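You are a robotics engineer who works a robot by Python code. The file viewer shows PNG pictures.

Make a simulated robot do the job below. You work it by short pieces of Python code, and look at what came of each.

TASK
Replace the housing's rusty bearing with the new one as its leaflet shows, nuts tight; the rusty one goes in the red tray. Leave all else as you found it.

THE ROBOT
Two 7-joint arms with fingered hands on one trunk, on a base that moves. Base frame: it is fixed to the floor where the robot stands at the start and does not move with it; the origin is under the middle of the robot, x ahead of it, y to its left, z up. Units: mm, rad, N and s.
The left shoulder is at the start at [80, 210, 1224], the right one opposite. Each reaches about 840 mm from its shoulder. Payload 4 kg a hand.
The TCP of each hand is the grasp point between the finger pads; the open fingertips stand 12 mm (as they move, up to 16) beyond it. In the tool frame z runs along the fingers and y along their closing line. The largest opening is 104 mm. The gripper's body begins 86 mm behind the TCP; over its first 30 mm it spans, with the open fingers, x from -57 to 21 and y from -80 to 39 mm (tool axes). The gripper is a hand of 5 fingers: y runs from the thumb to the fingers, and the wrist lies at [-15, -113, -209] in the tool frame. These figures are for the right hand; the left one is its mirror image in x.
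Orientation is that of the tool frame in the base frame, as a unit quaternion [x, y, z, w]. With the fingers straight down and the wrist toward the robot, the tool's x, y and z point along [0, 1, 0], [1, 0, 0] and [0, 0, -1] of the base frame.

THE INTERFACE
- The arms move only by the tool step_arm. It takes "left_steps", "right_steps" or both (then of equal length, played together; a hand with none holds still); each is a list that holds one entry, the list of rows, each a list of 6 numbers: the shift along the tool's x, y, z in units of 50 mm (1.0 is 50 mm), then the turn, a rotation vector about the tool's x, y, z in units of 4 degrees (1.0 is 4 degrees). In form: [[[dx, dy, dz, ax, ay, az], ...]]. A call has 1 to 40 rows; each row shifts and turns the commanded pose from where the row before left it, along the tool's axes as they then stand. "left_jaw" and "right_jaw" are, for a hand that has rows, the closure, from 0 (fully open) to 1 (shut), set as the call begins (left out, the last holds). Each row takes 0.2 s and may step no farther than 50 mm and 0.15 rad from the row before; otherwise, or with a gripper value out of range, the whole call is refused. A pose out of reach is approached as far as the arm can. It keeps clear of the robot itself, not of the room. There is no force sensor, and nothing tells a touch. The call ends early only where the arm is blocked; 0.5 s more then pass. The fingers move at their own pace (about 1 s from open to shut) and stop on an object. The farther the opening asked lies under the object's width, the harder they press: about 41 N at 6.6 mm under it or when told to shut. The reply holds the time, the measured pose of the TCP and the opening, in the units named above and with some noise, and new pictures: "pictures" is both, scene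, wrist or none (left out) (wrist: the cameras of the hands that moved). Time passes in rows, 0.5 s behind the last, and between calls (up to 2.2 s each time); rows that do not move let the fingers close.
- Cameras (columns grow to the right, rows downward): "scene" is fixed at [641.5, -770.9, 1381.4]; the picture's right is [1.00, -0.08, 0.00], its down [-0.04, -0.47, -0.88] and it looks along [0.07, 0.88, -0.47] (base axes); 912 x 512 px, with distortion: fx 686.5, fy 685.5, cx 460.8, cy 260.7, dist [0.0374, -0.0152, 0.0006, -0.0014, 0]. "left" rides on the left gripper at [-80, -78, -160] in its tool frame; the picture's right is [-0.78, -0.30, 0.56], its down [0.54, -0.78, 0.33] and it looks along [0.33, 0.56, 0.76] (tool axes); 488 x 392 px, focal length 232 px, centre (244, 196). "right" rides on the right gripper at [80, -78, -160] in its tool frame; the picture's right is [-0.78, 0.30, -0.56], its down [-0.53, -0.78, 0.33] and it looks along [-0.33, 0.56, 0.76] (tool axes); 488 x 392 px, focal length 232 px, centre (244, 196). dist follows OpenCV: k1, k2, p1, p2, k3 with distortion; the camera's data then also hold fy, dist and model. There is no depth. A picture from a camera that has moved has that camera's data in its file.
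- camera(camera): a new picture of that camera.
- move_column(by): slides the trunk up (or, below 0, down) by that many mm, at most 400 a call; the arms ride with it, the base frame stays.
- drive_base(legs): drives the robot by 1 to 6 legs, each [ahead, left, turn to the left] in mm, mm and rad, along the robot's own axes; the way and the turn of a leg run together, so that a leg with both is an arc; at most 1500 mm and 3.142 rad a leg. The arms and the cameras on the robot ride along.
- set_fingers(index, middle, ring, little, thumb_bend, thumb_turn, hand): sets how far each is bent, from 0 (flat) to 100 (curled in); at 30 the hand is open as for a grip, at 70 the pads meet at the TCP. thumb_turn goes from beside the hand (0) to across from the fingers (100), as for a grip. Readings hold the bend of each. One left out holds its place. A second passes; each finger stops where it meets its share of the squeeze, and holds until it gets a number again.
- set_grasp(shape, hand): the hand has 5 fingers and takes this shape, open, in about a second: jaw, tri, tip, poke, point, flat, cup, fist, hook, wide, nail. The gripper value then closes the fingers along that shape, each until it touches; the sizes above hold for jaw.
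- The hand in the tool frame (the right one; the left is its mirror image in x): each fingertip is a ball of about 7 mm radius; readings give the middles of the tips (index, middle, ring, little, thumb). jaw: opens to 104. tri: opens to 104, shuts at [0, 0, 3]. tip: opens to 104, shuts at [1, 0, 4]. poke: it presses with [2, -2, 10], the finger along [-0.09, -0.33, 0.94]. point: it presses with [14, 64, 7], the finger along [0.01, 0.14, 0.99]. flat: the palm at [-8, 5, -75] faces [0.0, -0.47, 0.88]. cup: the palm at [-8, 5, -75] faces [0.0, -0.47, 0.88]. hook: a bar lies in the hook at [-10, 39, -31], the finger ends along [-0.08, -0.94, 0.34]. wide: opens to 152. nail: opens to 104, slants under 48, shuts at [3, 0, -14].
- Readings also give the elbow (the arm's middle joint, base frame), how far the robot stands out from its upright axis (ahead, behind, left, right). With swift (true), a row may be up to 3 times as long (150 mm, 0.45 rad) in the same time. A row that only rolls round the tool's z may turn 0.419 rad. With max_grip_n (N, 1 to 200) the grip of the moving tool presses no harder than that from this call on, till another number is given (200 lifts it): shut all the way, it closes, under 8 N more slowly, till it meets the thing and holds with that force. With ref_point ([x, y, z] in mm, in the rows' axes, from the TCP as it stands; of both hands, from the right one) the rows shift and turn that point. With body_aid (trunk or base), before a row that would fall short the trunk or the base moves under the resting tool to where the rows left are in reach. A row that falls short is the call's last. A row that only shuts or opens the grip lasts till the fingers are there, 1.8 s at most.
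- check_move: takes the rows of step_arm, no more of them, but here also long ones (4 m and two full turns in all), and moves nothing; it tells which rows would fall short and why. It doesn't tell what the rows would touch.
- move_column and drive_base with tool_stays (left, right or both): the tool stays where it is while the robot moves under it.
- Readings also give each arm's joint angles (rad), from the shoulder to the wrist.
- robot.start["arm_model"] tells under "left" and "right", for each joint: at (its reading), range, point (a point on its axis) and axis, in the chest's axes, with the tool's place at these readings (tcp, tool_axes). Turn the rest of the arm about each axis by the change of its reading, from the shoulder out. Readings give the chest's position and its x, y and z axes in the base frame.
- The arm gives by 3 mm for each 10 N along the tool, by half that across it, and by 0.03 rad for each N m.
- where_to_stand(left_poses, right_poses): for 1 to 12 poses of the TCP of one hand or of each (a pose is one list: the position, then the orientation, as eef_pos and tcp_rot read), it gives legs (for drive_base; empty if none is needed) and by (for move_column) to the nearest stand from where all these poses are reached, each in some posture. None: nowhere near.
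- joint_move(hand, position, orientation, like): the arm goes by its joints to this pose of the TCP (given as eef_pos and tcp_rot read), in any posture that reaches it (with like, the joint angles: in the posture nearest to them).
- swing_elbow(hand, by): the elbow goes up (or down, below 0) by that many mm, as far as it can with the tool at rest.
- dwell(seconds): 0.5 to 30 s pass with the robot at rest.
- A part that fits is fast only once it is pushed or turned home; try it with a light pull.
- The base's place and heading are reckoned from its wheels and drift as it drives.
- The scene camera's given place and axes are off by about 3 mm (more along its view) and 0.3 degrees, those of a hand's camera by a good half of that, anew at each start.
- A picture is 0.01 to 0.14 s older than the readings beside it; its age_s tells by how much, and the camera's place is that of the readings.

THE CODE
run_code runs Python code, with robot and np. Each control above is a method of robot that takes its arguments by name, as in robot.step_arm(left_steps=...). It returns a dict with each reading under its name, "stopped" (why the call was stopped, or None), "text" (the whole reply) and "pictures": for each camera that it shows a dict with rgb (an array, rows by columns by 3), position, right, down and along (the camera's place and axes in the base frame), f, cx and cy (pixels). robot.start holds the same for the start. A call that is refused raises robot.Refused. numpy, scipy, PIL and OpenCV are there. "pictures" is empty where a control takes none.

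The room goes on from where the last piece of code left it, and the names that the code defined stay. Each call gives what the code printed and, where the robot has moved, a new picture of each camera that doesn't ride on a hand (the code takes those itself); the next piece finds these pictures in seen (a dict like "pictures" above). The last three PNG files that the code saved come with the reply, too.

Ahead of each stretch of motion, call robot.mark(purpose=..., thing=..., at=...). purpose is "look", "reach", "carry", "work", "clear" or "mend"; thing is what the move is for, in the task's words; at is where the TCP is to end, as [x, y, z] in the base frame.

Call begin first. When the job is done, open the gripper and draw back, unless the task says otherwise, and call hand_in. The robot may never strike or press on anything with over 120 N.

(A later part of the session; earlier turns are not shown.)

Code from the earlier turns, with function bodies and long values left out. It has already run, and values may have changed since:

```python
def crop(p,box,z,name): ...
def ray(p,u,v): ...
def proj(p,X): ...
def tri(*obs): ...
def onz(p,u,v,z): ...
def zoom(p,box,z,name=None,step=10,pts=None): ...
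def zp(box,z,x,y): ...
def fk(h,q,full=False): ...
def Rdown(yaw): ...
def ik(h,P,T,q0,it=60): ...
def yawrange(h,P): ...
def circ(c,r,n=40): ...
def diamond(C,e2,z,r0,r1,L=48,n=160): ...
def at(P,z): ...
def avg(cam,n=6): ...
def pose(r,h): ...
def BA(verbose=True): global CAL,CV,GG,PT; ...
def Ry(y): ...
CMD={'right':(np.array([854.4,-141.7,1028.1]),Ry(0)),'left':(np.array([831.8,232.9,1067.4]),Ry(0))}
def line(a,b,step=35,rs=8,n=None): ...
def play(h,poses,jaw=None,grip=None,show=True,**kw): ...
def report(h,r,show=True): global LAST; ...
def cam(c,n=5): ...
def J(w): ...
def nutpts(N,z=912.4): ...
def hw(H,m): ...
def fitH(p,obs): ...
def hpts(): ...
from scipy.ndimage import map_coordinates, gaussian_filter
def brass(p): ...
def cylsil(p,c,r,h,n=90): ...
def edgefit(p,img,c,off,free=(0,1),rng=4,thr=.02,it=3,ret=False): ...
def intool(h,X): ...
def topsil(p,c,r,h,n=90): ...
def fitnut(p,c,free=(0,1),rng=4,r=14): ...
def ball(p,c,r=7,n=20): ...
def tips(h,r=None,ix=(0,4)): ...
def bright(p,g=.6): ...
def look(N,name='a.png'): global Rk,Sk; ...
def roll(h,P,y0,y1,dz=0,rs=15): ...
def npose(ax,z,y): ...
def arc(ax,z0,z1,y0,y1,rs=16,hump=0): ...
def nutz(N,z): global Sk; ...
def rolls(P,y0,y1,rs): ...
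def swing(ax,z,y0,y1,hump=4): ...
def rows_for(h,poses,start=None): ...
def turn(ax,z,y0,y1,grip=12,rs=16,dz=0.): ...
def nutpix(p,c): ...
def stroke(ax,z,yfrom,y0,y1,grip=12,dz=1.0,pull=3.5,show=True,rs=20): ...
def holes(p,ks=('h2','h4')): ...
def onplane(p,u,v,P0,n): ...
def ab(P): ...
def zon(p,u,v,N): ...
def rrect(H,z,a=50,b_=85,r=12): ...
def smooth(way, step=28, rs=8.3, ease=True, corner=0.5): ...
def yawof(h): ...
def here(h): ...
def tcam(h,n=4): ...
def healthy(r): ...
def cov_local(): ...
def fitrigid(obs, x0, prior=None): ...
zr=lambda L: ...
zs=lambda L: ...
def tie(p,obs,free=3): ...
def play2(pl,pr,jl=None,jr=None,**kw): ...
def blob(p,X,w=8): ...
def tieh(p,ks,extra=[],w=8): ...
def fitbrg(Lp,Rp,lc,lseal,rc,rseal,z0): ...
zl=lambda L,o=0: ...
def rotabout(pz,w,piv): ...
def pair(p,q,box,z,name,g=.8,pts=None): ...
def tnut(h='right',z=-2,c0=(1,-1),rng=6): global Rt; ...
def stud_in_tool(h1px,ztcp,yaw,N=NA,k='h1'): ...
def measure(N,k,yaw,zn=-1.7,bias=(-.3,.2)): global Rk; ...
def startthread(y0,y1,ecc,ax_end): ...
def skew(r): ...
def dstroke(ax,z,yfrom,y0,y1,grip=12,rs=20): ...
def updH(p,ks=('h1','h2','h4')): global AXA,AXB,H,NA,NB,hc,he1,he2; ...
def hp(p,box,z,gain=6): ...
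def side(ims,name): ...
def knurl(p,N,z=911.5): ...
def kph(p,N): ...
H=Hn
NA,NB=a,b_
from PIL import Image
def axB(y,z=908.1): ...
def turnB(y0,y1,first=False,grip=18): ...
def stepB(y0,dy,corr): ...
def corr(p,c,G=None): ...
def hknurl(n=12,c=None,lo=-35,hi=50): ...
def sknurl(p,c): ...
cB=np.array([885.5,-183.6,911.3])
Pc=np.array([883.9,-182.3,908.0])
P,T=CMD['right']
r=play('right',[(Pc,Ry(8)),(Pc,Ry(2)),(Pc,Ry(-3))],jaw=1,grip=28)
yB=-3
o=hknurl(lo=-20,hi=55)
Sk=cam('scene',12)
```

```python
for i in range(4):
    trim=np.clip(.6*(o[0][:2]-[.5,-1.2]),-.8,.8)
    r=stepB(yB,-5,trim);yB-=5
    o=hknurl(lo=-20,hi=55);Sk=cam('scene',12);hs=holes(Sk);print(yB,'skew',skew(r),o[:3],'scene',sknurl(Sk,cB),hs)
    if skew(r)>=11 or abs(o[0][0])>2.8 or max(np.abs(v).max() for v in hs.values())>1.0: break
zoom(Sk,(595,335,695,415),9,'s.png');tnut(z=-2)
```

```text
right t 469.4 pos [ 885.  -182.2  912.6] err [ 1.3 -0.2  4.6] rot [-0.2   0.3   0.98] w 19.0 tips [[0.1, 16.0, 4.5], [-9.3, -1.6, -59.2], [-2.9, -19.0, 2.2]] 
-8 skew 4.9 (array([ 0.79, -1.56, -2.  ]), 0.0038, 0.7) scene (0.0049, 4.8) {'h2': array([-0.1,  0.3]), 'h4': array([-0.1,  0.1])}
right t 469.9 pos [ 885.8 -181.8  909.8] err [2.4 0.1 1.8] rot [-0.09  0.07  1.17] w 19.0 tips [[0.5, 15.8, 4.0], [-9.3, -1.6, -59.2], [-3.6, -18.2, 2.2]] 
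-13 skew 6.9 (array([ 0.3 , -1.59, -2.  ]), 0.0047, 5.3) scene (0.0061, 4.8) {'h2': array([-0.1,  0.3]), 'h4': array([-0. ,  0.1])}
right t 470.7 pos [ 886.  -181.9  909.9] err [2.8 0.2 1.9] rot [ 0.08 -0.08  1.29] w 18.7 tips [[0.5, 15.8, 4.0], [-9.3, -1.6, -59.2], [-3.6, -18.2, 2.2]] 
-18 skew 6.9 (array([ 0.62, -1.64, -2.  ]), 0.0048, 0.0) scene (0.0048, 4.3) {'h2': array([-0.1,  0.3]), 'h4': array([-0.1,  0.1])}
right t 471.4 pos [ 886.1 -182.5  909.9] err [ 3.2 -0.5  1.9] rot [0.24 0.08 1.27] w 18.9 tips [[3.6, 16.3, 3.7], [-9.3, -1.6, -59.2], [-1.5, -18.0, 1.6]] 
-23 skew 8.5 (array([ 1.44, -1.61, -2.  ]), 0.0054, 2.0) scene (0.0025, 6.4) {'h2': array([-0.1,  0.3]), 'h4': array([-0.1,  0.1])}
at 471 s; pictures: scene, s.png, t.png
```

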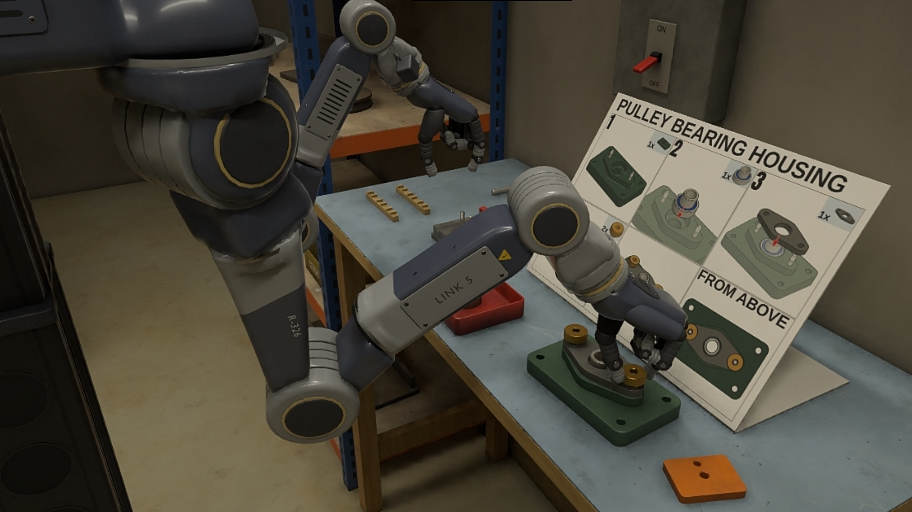

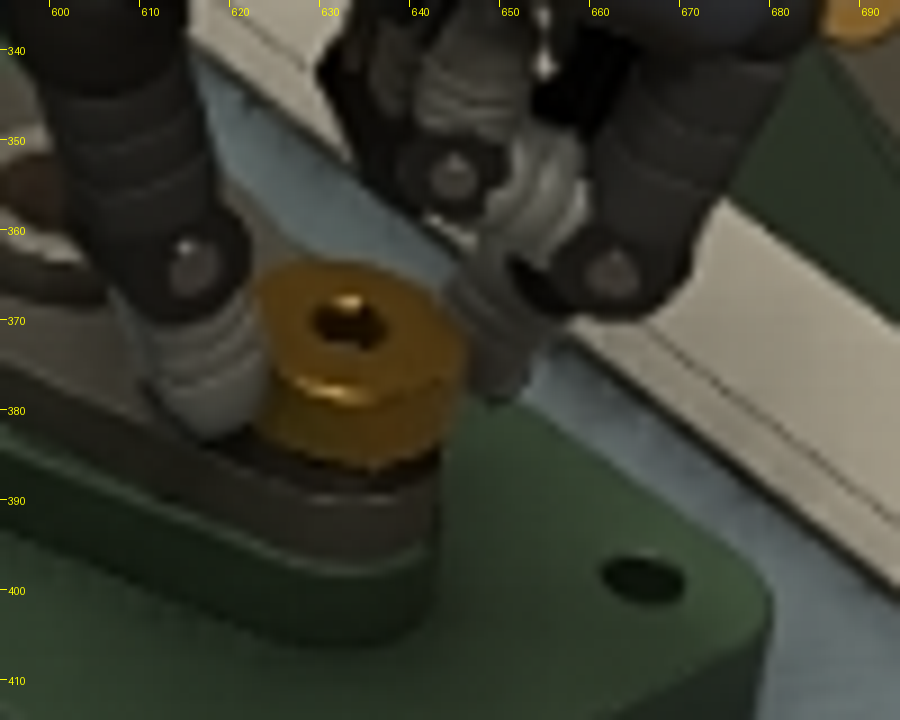

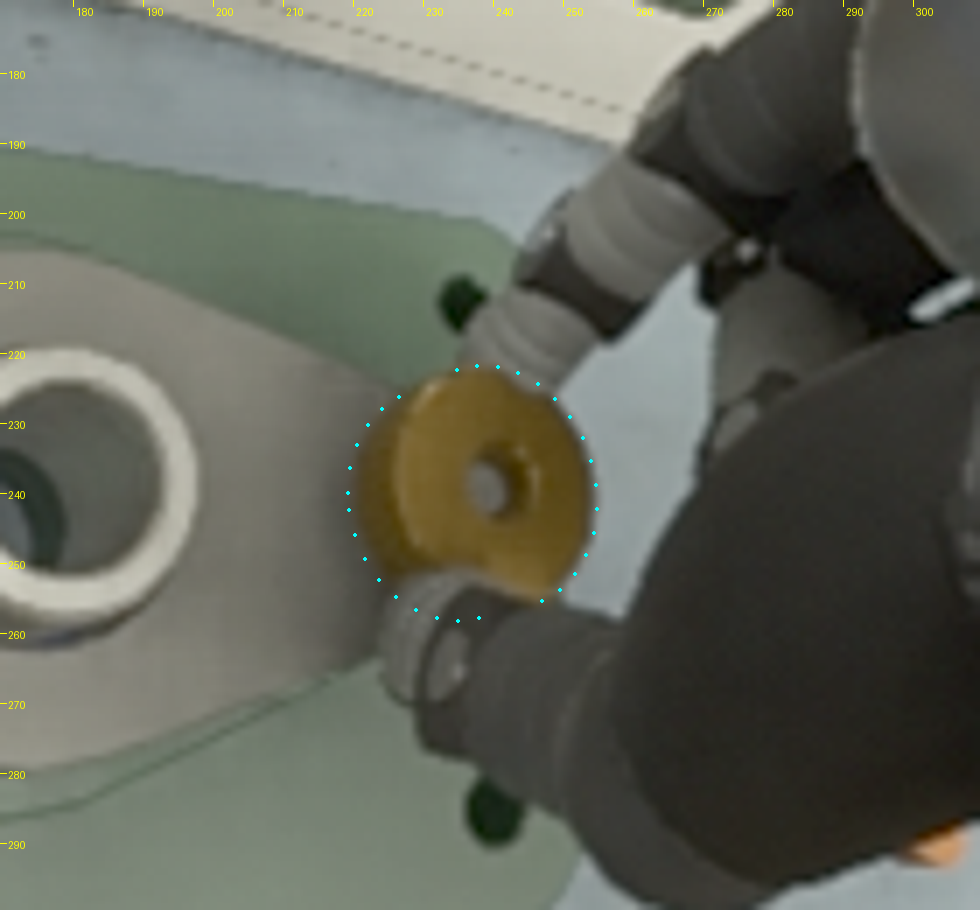

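```python
P,T=CMD['right'];endp=np.array([740.,-270.,1030.])
robot.mark(purpose='clear',thing='right nut',at=[float(x) for x in endp])
r=play('right',[(P,T),(P+[0,0,8],T),(P+[-2,-1,26],T),(P+[-8,-4,50],T)],jaw=J(48))
r=play('right',smooth([here('right'),(np.array([850.,-205.,1000.]),-15),(endp,0)],step=32),jaw=0)
Sk=cam('scene',8)
print(holes(Sk,('h1','h2','h4')),fitnut(Sk,at(NB,911.4),(2,),rng=3),fitnut(Sk,at(NA,911.4),(2,),rng=3))
print('housing shift',np.linalg.norm(H[:2]-np.array([874.8,-150.7])),H[2]-23.03)
zoom(bright(Sk),(400,230,780,510),3,'s.png')
Rk=cam('right');Image.fromarray(np.asarray(bright(Rk)['rgb'] if isinstance(bright(Rk),dict) else bright(Rk)).astype(np.uint8)).resize((976,784)).save('w.png')
S0=robot.start['pictures']['scene']['rgb'];Image.fromarray(np.vstack([S0,seen['scene']['rgb']]).astype(np.uint8)).save('cmp.png')
```

```text
right t 473.4 pos [ 874.3 -186.1  961.3] err [-0.6 -0.1  3.3] rot [0.16 0.   0.78] w 48.7 tips [[0.3, 31.3, 3.9], [-9.3, -3.2, -46.8], [0.5, -32.5, 2.9]] 
right t 475.4 pos [ 743.9 -272.2 1032. ] err [ 3.9 -2.2  2. ] rot [0.06 0.1  1.05] w 103.9 tips [[0.5, 58.6, 2.3], [-9.3, -3.2, -46.8], [-0.1, -59.4, 2.6]] 
{'h1': array([0.2, 0. ]), 'h2': array([-0.1,  0.3]), 'h4': array([-0. ,  0.1])} (array([ 885.23, -183.63,  911.19]), 77, 92, np.float64(0.03)) (array([841.23, -97.93, 911.2 ]), 73, 92, np.float64(-0.14))
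housing shift 15.240449468437546 4.039999999999999
at 475 s; pictures: scene, s.png, w.png, cmp.png
```

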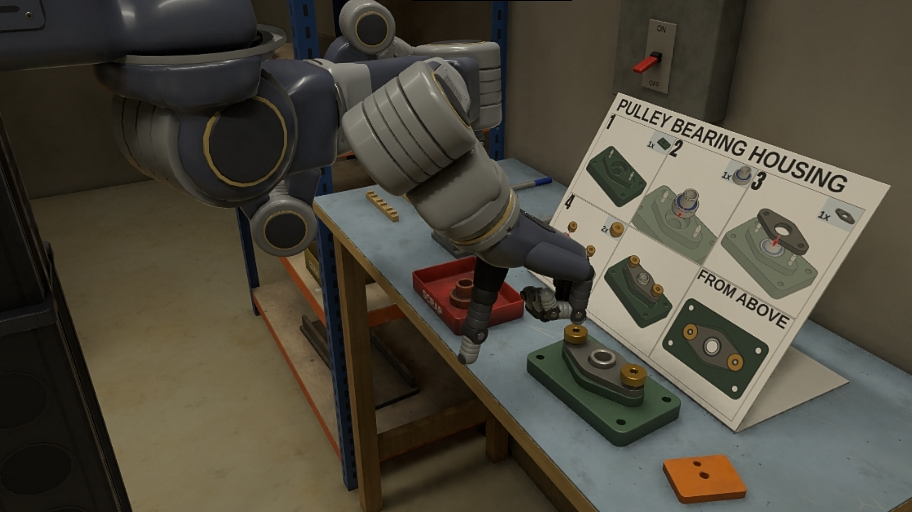

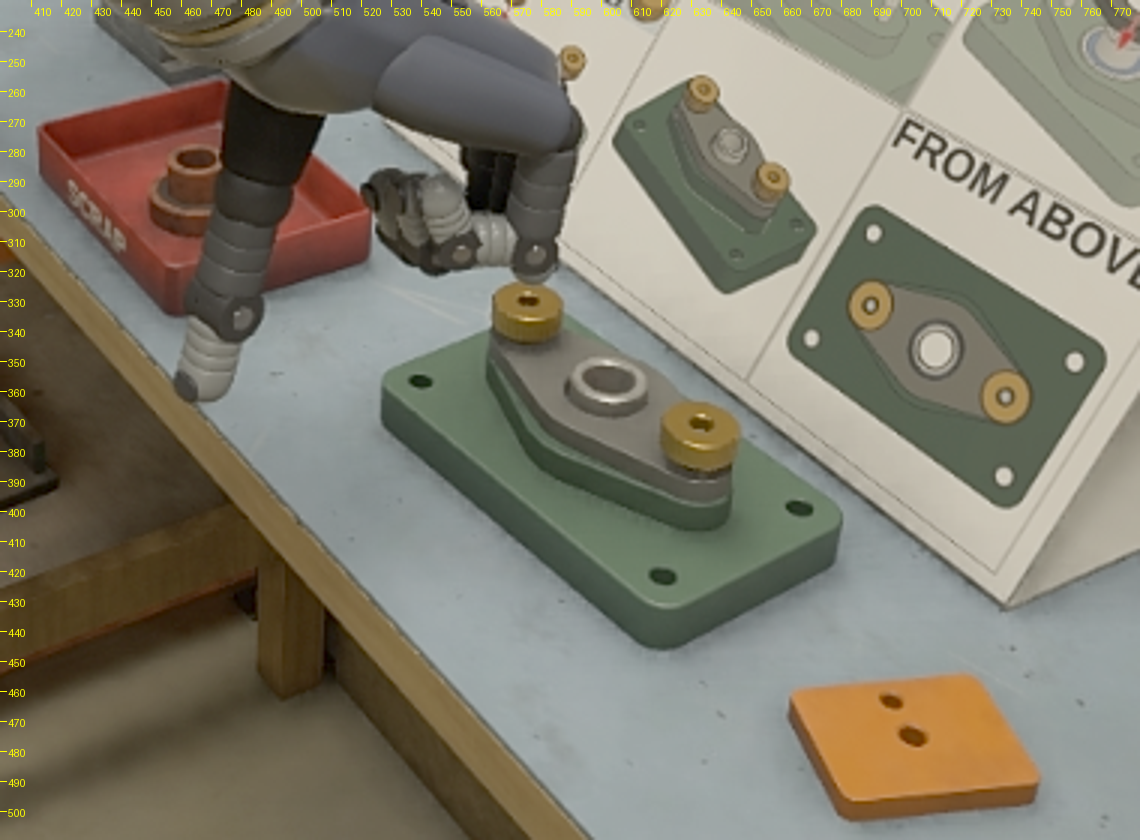

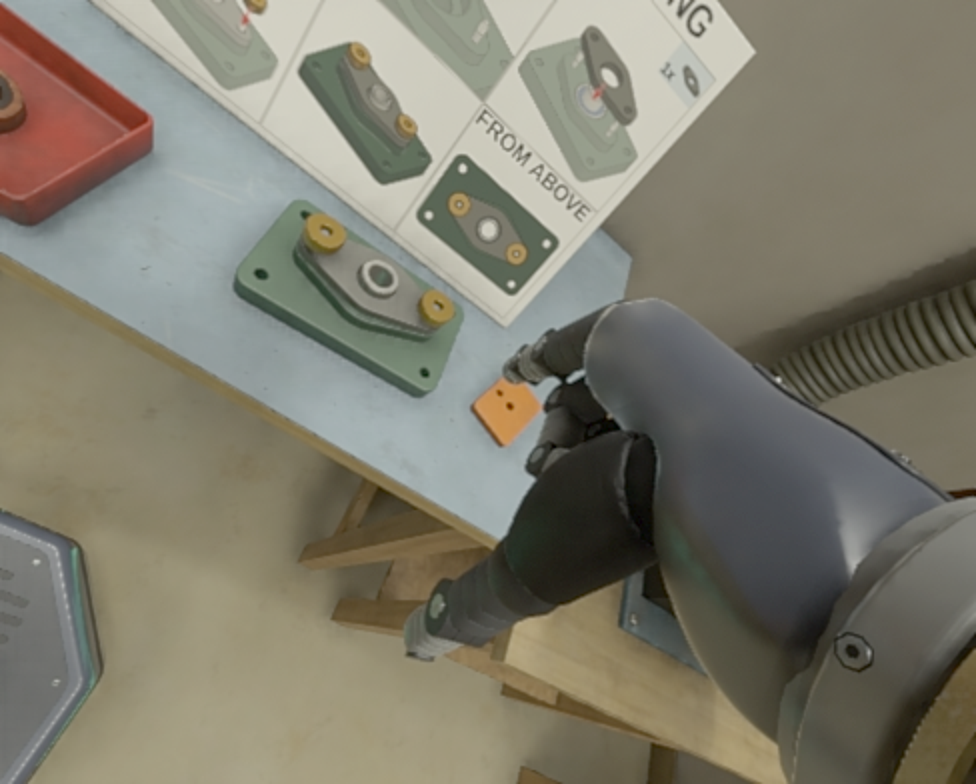

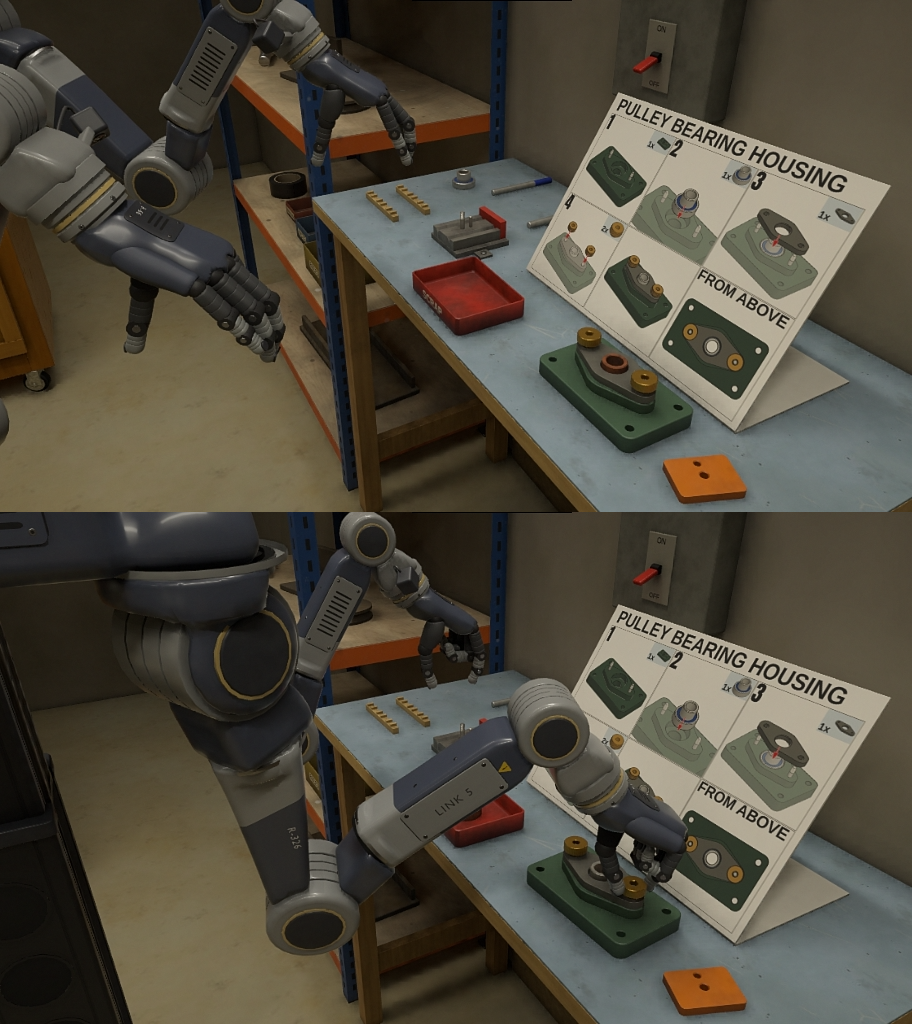

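Request:
hand_in()

```text
Handed in.
```

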